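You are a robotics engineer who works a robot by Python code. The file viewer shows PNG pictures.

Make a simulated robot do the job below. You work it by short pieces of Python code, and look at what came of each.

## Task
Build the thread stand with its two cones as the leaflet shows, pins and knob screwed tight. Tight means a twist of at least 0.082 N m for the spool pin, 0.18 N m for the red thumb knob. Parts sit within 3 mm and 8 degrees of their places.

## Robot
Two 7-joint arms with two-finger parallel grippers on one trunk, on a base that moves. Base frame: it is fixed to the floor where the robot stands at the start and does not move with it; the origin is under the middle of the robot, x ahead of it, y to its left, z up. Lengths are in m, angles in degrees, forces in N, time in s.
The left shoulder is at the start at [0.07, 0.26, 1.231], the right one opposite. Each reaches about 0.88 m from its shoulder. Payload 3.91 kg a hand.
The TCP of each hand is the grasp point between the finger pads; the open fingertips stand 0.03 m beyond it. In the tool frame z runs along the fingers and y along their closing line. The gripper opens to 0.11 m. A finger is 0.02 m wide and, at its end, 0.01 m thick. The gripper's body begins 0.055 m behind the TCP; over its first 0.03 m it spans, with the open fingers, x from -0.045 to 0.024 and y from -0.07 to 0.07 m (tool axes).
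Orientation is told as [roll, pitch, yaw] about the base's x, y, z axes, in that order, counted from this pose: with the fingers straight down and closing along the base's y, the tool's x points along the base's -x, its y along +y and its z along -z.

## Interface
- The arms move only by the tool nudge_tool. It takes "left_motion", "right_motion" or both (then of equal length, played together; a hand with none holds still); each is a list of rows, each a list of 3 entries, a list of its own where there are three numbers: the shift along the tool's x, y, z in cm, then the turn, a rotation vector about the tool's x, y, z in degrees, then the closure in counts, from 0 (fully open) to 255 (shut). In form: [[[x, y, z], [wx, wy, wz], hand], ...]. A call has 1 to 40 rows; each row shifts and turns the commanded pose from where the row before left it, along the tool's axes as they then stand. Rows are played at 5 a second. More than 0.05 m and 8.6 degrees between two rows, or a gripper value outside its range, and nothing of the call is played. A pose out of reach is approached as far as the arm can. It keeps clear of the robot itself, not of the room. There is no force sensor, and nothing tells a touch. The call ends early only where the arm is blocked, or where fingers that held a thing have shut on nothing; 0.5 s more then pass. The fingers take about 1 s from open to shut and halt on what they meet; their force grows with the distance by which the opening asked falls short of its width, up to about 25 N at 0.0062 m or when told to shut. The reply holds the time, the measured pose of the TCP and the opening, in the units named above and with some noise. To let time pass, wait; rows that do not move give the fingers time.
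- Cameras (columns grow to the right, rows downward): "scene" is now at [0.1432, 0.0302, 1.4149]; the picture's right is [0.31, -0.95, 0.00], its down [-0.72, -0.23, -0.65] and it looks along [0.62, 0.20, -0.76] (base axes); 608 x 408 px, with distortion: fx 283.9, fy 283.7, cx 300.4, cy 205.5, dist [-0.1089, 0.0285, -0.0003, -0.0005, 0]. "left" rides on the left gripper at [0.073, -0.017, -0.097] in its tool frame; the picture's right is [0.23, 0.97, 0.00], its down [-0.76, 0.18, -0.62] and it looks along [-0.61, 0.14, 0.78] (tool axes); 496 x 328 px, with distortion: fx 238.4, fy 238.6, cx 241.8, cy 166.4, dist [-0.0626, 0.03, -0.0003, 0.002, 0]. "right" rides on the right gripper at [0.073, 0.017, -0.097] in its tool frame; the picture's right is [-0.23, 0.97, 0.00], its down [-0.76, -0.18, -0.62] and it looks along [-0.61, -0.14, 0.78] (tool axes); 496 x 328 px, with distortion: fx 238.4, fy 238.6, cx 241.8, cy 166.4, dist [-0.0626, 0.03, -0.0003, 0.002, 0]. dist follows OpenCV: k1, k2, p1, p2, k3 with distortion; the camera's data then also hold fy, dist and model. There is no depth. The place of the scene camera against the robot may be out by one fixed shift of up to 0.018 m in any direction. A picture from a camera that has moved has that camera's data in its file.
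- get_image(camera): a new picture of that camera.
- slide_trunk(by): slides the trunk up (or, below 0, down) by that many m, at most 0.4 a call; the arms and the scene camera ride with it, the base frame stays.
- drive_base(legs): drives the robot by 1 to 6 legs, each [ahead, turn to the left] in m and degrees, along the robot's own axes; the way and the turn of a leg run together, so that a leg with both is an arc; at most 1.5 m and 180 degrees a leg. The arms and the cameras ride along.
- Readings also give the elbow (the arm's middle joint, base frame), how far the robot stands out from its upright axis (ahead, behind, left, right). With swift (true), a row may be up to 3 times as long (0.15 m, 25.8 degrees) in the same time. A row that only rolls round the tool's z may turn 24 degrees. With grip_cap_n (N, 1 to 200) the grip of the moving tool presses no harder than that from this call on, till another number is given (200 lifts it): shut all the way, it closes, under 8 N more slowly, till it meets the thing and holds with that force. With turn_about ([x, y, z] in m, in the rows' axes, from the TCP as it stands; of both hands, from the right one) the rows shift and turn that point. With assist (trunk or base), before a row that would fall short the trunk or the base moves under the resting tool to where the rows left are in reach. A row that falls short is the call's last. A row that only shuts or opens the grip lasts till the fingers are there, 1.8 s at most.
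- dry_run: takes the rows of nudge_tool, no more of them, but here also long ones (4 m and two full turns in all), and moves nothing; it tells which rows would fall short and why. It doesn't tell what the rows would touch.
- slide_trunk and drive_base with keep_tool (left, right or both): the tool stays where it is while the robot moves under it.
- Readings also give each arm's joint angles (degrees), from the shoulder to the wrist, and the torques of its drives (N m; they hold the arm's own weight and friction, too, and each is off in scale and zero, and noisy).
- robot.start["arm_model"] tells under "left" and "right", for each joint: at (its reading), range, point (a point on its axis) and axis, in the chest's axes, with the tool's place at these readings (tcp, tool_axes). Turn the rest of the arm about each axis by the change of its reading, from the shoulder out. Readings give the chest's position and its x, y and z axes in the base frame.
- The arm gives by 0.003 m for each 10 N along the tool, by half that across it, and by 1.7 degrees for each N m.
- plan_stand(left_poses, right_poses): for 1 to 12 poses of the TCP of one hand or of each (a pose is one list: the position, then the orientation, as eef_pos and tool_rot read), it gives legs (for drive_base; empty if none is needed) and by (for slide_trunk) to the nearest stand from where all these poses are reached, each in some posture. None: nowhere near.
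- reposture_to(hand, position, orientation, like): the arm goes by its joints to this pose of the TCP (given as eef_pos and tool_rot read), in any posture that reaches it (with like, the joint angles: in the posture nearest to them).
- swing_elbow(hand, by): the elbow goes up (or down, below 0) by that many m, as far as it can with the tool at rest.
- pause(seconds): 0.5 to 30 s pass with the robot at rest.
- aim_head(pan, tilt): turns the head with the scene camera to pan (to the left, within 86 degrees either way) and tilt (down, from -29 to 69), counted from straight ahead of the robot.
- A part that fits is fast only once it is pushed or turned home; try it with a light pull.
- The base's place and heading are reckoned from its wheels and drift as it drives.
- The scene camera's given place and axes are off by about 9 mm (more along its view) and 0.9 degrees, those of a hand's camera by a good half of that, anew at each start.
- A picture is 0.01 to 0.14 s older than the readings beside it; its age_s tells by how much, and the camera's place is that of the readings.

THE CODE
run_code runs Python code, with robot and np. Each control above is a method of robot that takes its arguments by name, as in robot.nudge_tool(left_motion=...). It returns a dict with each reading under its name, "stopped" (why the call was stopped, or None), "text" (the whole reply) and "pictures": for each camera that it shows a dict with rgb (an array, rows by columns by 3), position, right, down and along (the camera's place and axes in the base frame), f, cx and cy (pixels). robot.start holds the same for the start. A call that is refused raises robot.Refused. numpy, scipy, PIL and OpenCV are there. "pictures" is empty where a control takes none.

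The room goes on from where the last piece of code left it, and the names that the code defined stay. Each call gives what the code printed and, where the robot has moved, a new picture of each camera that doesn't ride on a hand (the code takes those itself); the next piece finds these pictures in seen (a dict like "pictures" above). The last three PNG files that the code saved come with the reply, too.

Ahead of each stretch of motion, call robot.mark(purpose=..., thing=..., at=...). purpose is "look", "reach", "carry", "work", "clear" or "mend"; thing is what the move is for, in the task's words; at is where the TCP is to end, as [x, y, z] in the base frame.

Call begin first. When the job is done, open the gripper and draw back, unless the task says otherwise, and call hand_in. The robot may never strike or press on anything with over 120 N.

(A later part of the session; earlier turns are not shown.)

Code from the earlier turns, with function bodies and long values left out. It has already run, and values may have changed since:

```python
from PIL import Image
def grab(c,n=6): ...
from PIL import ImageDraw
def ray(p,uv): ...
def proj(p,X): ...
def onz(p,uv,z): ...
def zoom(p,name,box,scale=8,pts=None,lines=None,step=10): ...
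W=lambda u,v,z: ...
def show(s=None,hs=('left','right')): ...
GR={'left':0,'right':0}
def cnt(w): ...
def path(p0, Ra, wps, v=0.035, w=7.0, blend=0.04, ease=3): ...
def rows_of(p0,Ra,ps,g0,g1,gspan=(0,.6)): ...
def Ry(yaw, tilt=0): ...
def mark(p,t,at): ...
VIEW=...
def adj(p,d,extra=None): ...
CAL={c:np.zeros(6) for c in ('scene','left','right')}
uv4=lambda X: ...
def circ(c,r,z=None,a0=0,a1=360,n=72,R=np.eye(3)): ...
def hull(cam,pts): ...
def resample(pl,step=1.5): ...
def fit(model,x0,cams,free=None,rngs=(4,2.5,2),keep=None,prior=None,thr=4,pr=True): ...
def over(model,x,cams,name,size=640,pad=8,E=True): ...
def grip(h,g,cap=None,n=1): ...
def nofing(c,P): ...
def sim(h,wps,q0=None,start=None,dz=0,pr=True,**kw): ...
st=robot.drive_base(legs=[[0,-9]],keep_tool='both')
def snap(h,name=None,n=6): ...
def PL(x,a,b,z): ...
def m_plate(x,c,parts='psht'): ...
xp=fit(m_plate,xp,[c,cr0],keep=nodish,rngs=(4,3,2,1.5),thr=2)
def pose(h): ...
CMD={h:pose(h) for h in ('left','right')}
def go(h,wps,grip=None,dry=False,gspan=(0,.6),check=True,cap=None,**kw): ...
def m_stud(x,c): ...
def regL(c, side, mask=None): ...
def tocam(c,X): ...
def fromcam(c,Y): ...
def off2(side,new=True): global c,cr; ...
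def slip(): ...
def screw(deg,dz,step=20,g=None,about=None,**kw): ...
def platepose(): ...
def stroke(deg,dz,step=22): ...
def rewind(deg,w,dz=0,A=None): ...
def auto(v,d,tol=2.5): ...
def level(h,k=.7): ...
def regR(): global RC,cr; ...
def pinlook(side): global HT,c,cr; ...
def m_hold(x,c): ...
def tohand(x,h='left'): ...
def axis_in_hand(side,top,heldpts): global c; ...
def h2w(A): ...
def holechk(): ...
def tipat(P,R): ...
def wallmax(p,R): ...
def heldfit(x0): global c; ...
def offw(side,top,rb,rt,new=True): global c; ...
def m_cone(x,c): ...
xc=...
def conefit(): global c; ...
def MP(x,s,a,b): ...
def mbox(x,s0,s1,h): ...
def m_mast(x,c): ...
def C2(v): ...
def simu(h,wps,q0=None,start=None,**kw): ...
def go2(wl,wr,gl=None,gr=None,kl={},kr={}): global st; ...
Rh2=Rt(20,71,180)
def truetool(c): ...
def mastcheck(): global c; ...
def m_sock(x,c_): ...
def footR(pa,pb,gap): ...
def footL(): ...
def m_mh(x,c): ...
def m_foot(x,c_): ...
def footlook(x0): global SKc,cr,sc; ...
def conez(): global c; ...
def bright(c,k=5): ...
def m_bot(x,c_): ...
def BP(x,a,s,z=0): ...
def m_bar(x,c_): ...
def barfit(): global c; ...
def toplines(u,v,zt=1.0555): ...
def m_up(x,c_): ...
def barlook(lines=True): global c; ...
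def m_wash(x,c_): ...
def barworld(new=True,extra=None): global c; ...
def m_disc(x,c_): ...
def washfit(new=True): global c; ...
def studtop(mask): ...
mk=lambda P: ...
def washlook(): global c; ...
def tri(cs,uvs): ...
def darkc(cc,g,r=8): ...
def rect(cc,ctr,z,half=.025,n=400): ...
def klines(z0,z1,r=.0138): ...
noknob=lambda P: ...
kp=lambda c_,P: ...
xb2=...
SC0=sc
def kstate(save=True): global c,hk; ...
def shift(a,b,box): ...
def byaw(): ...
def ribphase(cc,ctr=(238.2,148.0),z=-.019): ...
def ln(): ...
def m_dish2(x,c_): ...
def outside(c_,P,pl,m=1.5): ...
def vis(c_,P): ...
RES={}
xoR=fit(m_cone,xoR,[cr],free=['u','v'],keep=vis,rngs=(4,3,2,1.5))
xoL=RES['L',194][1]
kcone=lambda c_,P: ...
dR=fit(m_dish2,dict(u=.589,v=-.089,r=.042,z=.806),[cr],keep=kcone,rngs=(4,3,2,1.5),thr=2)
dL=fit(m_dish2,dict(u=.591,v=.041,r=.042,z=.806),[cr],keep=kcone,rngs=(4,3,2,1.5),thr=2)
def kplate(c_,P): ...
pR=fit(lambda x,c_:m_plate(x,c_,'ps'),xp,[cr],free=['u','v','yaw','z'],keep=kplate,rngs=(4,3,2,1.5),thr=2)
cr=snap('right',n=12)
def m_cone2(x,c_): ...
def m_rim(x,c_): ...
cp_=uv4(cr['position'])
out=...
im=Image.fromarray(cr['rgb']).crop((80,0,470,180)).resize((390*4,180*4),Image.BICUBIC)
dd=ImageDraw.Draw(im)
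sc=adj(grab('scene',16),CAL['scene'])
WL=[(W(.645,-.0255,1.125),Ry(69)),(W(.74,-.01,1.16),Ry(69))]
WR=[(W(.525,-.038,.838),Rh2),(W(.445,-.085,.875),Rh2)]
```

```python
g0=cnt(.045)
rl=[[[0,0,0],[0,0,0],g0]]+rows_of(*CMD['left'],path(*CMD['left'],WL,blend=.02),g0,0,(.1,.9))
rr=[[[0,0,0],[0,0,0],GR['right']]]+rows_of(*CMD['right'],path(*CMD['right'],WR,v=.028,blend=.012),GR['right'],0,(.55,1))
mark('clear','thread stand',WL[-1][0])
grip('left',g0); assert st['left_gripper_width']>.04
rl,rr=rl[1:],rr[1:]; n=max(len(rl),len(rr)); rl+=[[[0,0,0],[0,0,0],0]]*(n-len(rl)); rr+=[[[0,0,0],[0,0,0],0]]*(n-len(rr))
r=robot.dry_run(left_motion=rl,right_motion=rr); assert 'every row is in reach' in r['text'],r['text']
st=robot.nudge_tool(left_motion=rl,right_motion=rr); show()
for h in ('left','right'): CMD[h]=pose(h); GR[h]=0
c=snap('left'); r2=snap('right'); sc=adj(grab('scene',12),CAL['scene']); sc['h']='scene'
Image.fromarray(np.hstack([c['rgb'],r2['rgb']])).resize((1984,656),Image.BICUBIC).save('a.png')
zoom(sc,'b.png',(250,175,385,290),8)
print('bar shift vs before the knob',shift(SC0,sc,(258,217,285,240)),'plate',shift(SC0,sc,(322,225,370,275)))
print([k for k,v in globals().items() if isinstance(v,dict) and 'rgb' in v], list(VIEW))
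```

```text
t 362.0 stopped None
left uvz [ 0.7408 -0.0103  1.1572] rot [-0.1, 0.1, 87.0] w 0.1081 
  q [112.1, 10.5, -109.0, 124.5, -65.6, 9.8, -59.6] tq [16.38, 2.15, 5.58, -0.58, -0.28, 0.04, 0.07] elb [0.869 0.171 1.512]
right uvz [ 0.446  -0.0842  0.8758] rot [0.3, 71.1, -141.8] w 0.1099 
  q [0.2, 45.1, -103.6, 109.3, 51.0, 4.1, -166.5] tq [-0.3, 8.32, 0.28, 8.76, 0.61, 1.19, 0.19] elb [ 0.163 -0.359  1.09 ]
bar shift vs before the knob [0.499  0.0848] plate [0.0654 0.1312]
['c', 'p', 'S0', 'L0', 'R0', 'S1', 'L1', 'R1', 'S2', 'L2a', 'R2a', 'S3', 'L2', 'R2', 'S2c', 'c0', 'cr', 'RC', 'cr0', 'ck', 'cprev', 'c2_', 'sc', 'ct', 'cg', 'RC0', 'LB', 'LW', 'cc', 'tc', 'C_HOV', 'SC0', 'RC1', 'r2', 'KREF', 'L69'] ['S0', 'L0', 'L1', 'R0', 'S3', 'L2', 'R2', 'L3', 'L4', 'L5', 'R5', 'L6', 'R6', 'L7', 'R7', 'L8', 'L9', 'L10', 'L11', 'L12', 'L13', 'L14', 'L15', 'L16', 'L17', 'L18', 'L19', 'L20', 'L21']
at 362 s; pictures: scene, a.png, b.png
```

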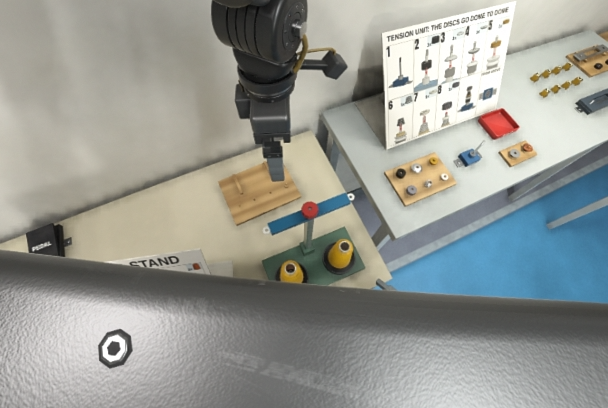

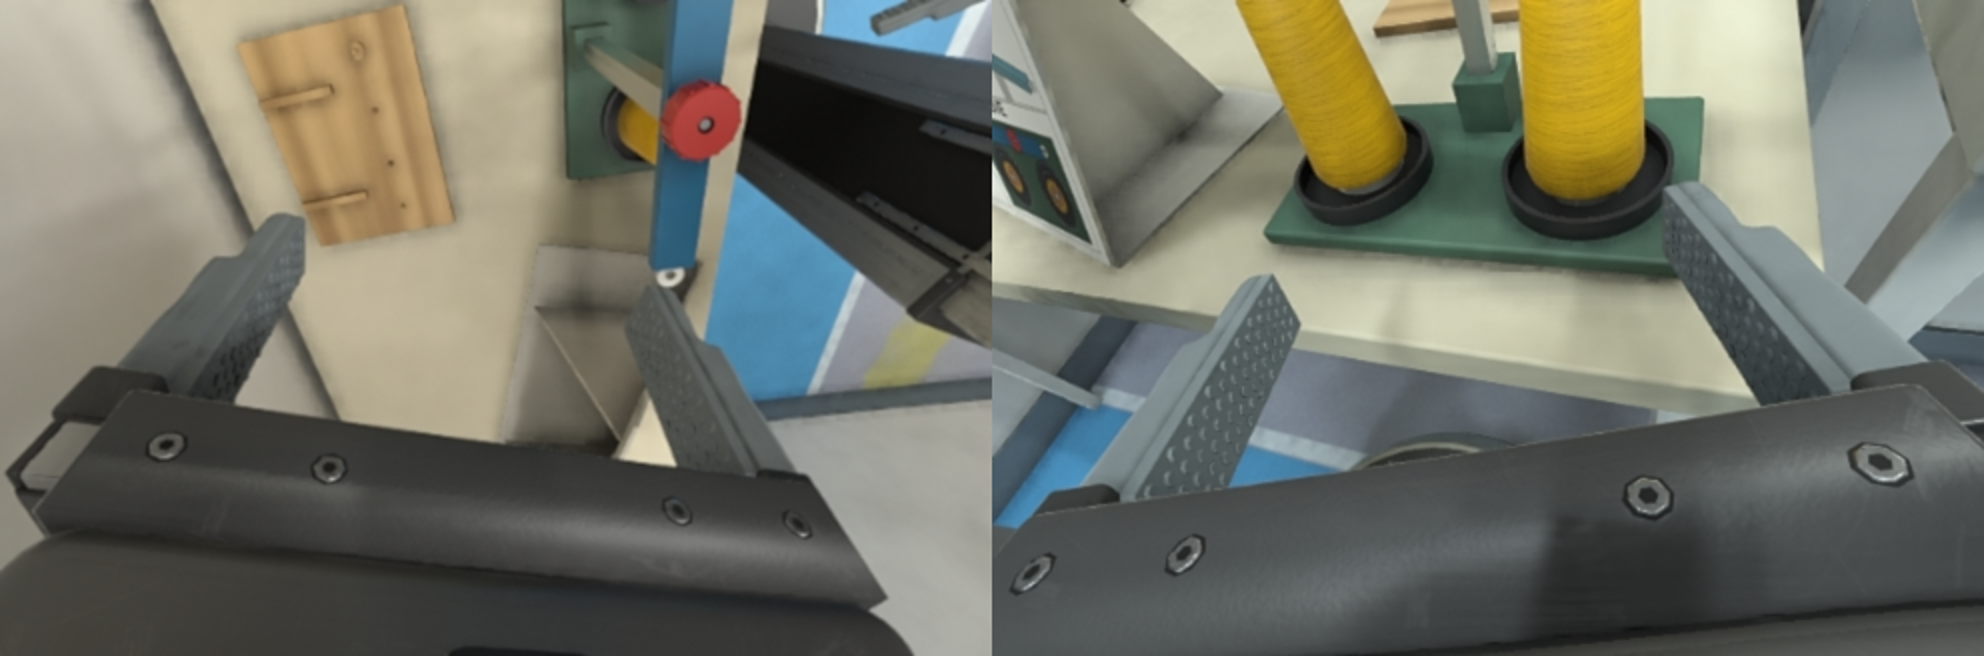

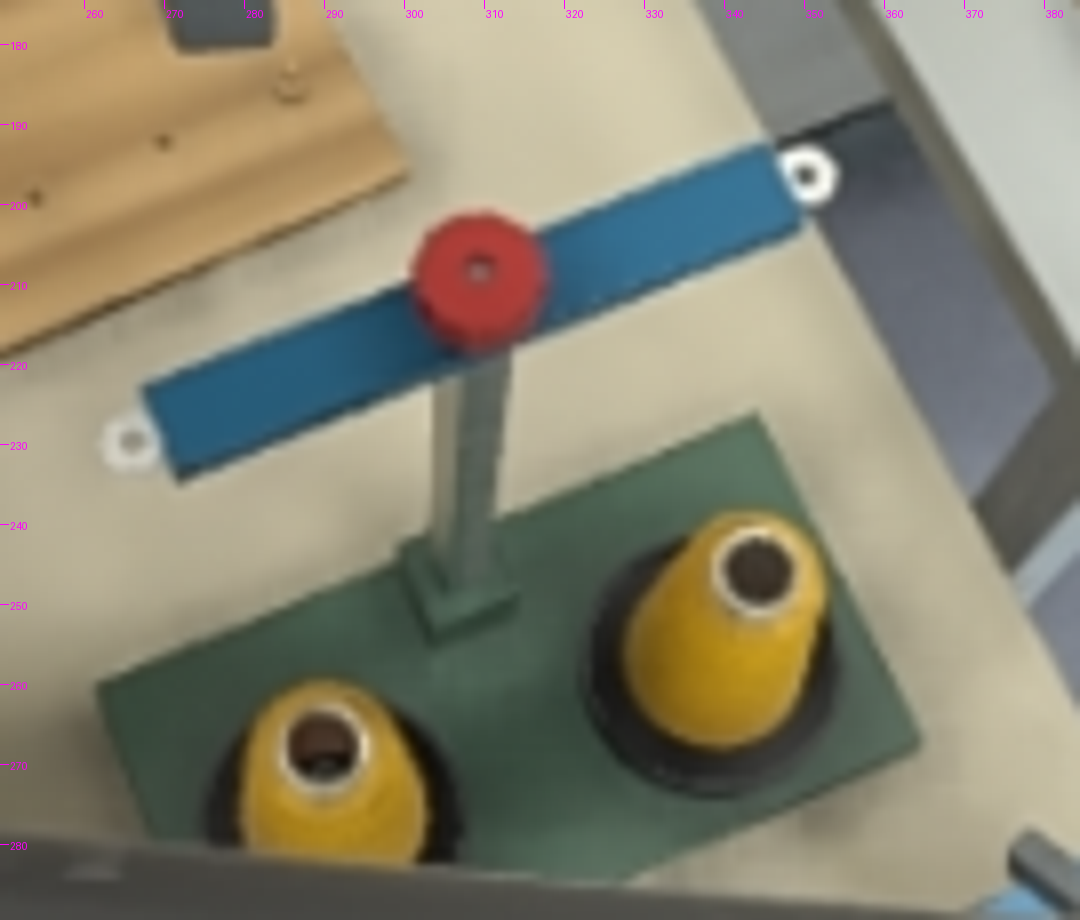

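```python
b=fit(m_bar,dict(xb2),[c],free=['u','v','yaw'],keep=nofing,rngs=(4,3,2,1.5),thr=2)
print('knob top by left cam',uv4(onz(c,(352.5,62),1.0585)),' by scene',uv4(onz(sc,(309.4,208),1.0585)),' socket',uv4(PL(xp,xp['su'],0,0)))
LC=W(.62,.33,.92); cand=[]
for k,v in VIEW.items():
    p=v[1]; d=LC-p['position']
    if d@p['along']>0 and uv4(p['position'])[0]<.55:
        q=proj(p,LC)[0]; H_,W_=p['rgb'].shape[:2]
        if 40<q[0]<W_-40 and 30<q[1]<H_-30: cand.append((float(np.linalg.norm(d))/p['f'],k,q))
cand.sort(key=lambda a:a[0]); print(cand)
for (s_,k,q),nm in zip(cand,('a.png','b.png')):
    hw=.22/s_; zoom(VIEW[k][1],nm,(q[0]-hw,q[1]-hw*.8,q[0]+hw,q[1]+hw*.8),600/hw,step=50)
```

```text
{'u': 0.6475, 'v': -0.0263, 'yaw': -0.0013} n 195 med 0.19
knob top by left cam [ 0.6462 -0.0258  1.0585]  by scene [ 0.6476 -0.0268  1.0585]  socket [ 0.6443 -0.0265  0.    ]
[(0.0011826999631579275, 'L0', array([411.6995,  78.5166])), (0.001724270399604252, 'L1', array([352.0642,  43.7453])), (0.0024201484340535566, 'S3', array([169.7916, 288.4211])), (0.0027043071776821077, 'S0', array([160.3803, 190.3131]))]
at 362 s; pictures: a.png, b.png
```

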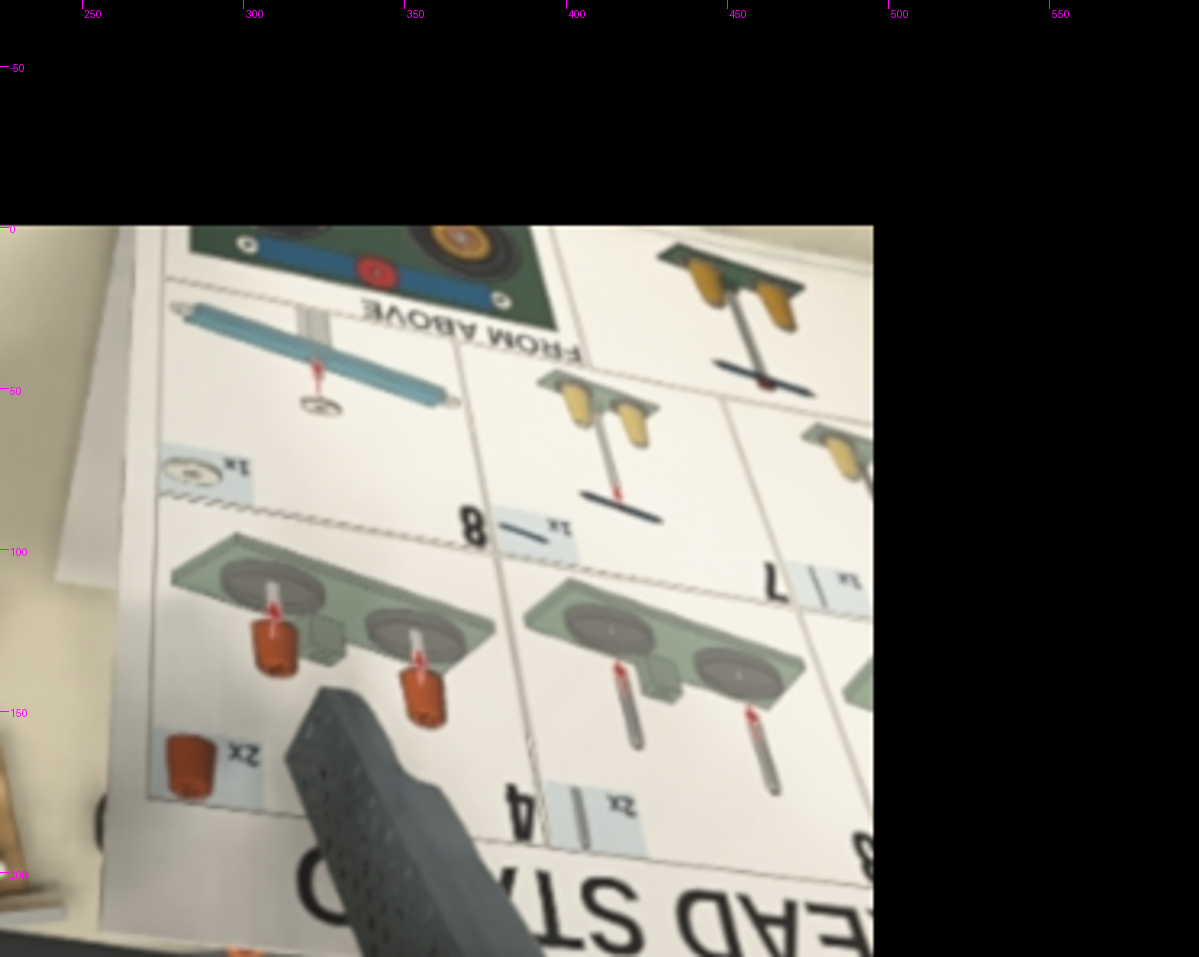

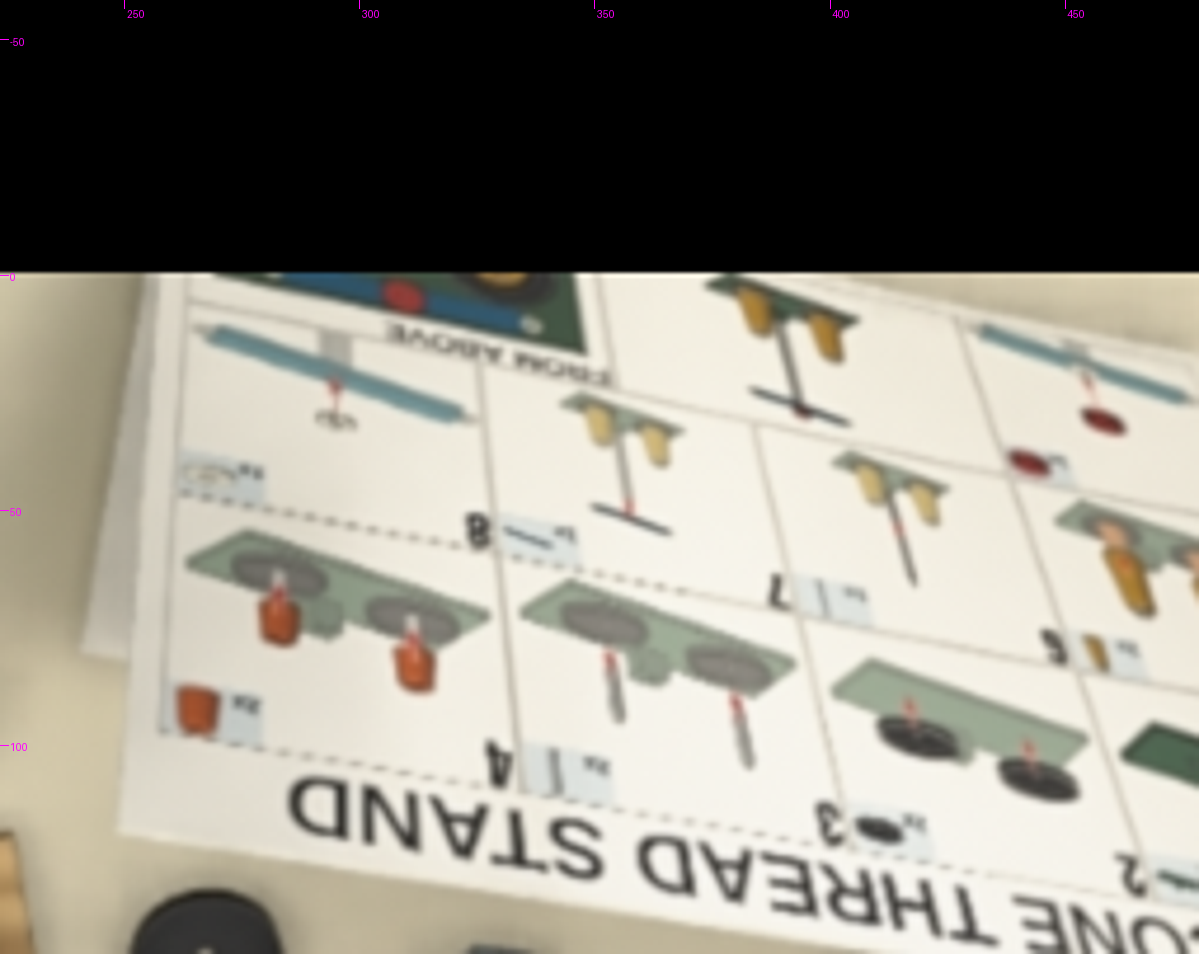

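```python
def kp2(c_,P):
    if len(P)==0: return np.zeros(0,bool)
    mast=hull(c_,[circ(W(.6445,-.0263,0),.012,.825),circ(W(.6445,-.0263,0),.018,1.06)])
    return kplate(c_,P)&outside(c_,P,mast,1)
pxs=[]; cams=[]
for cc,px in ((c,(352.5,62)),(sc,(309.4,208))):
    pp=fit(lambda x,c_:m_plate(x,c_,'ps'),xp,[cc],free=['u','v','yaw'],keep=kp2,rngs=(3,2,1.5),thr=3)
    so=uv4(PL(pp,pp['su'],0,0))
    print(cc['h'],[((uv4(onz(cc,px,z))-so)[:2]*1e3).round(1) for z in (1.056,1.0585)])
```

```text
{'u': 0.6038, 'v': -0.0232, 'yaw': -0.0018} n 120 med 0.19
left [array([-1.2, -1.1]), array([-0.1, -1.8])]
{'u': 0.6042, 'v': -0.0258, 'yaw': -0.002} n 138 med 0.2
scene [array([ 1.9, -0.7]), array([ 0.9, -0.1])]
at 362 s; pictures: none, as the robot has not moved
```

Request:
hand_in()

```text
Handed in.
```

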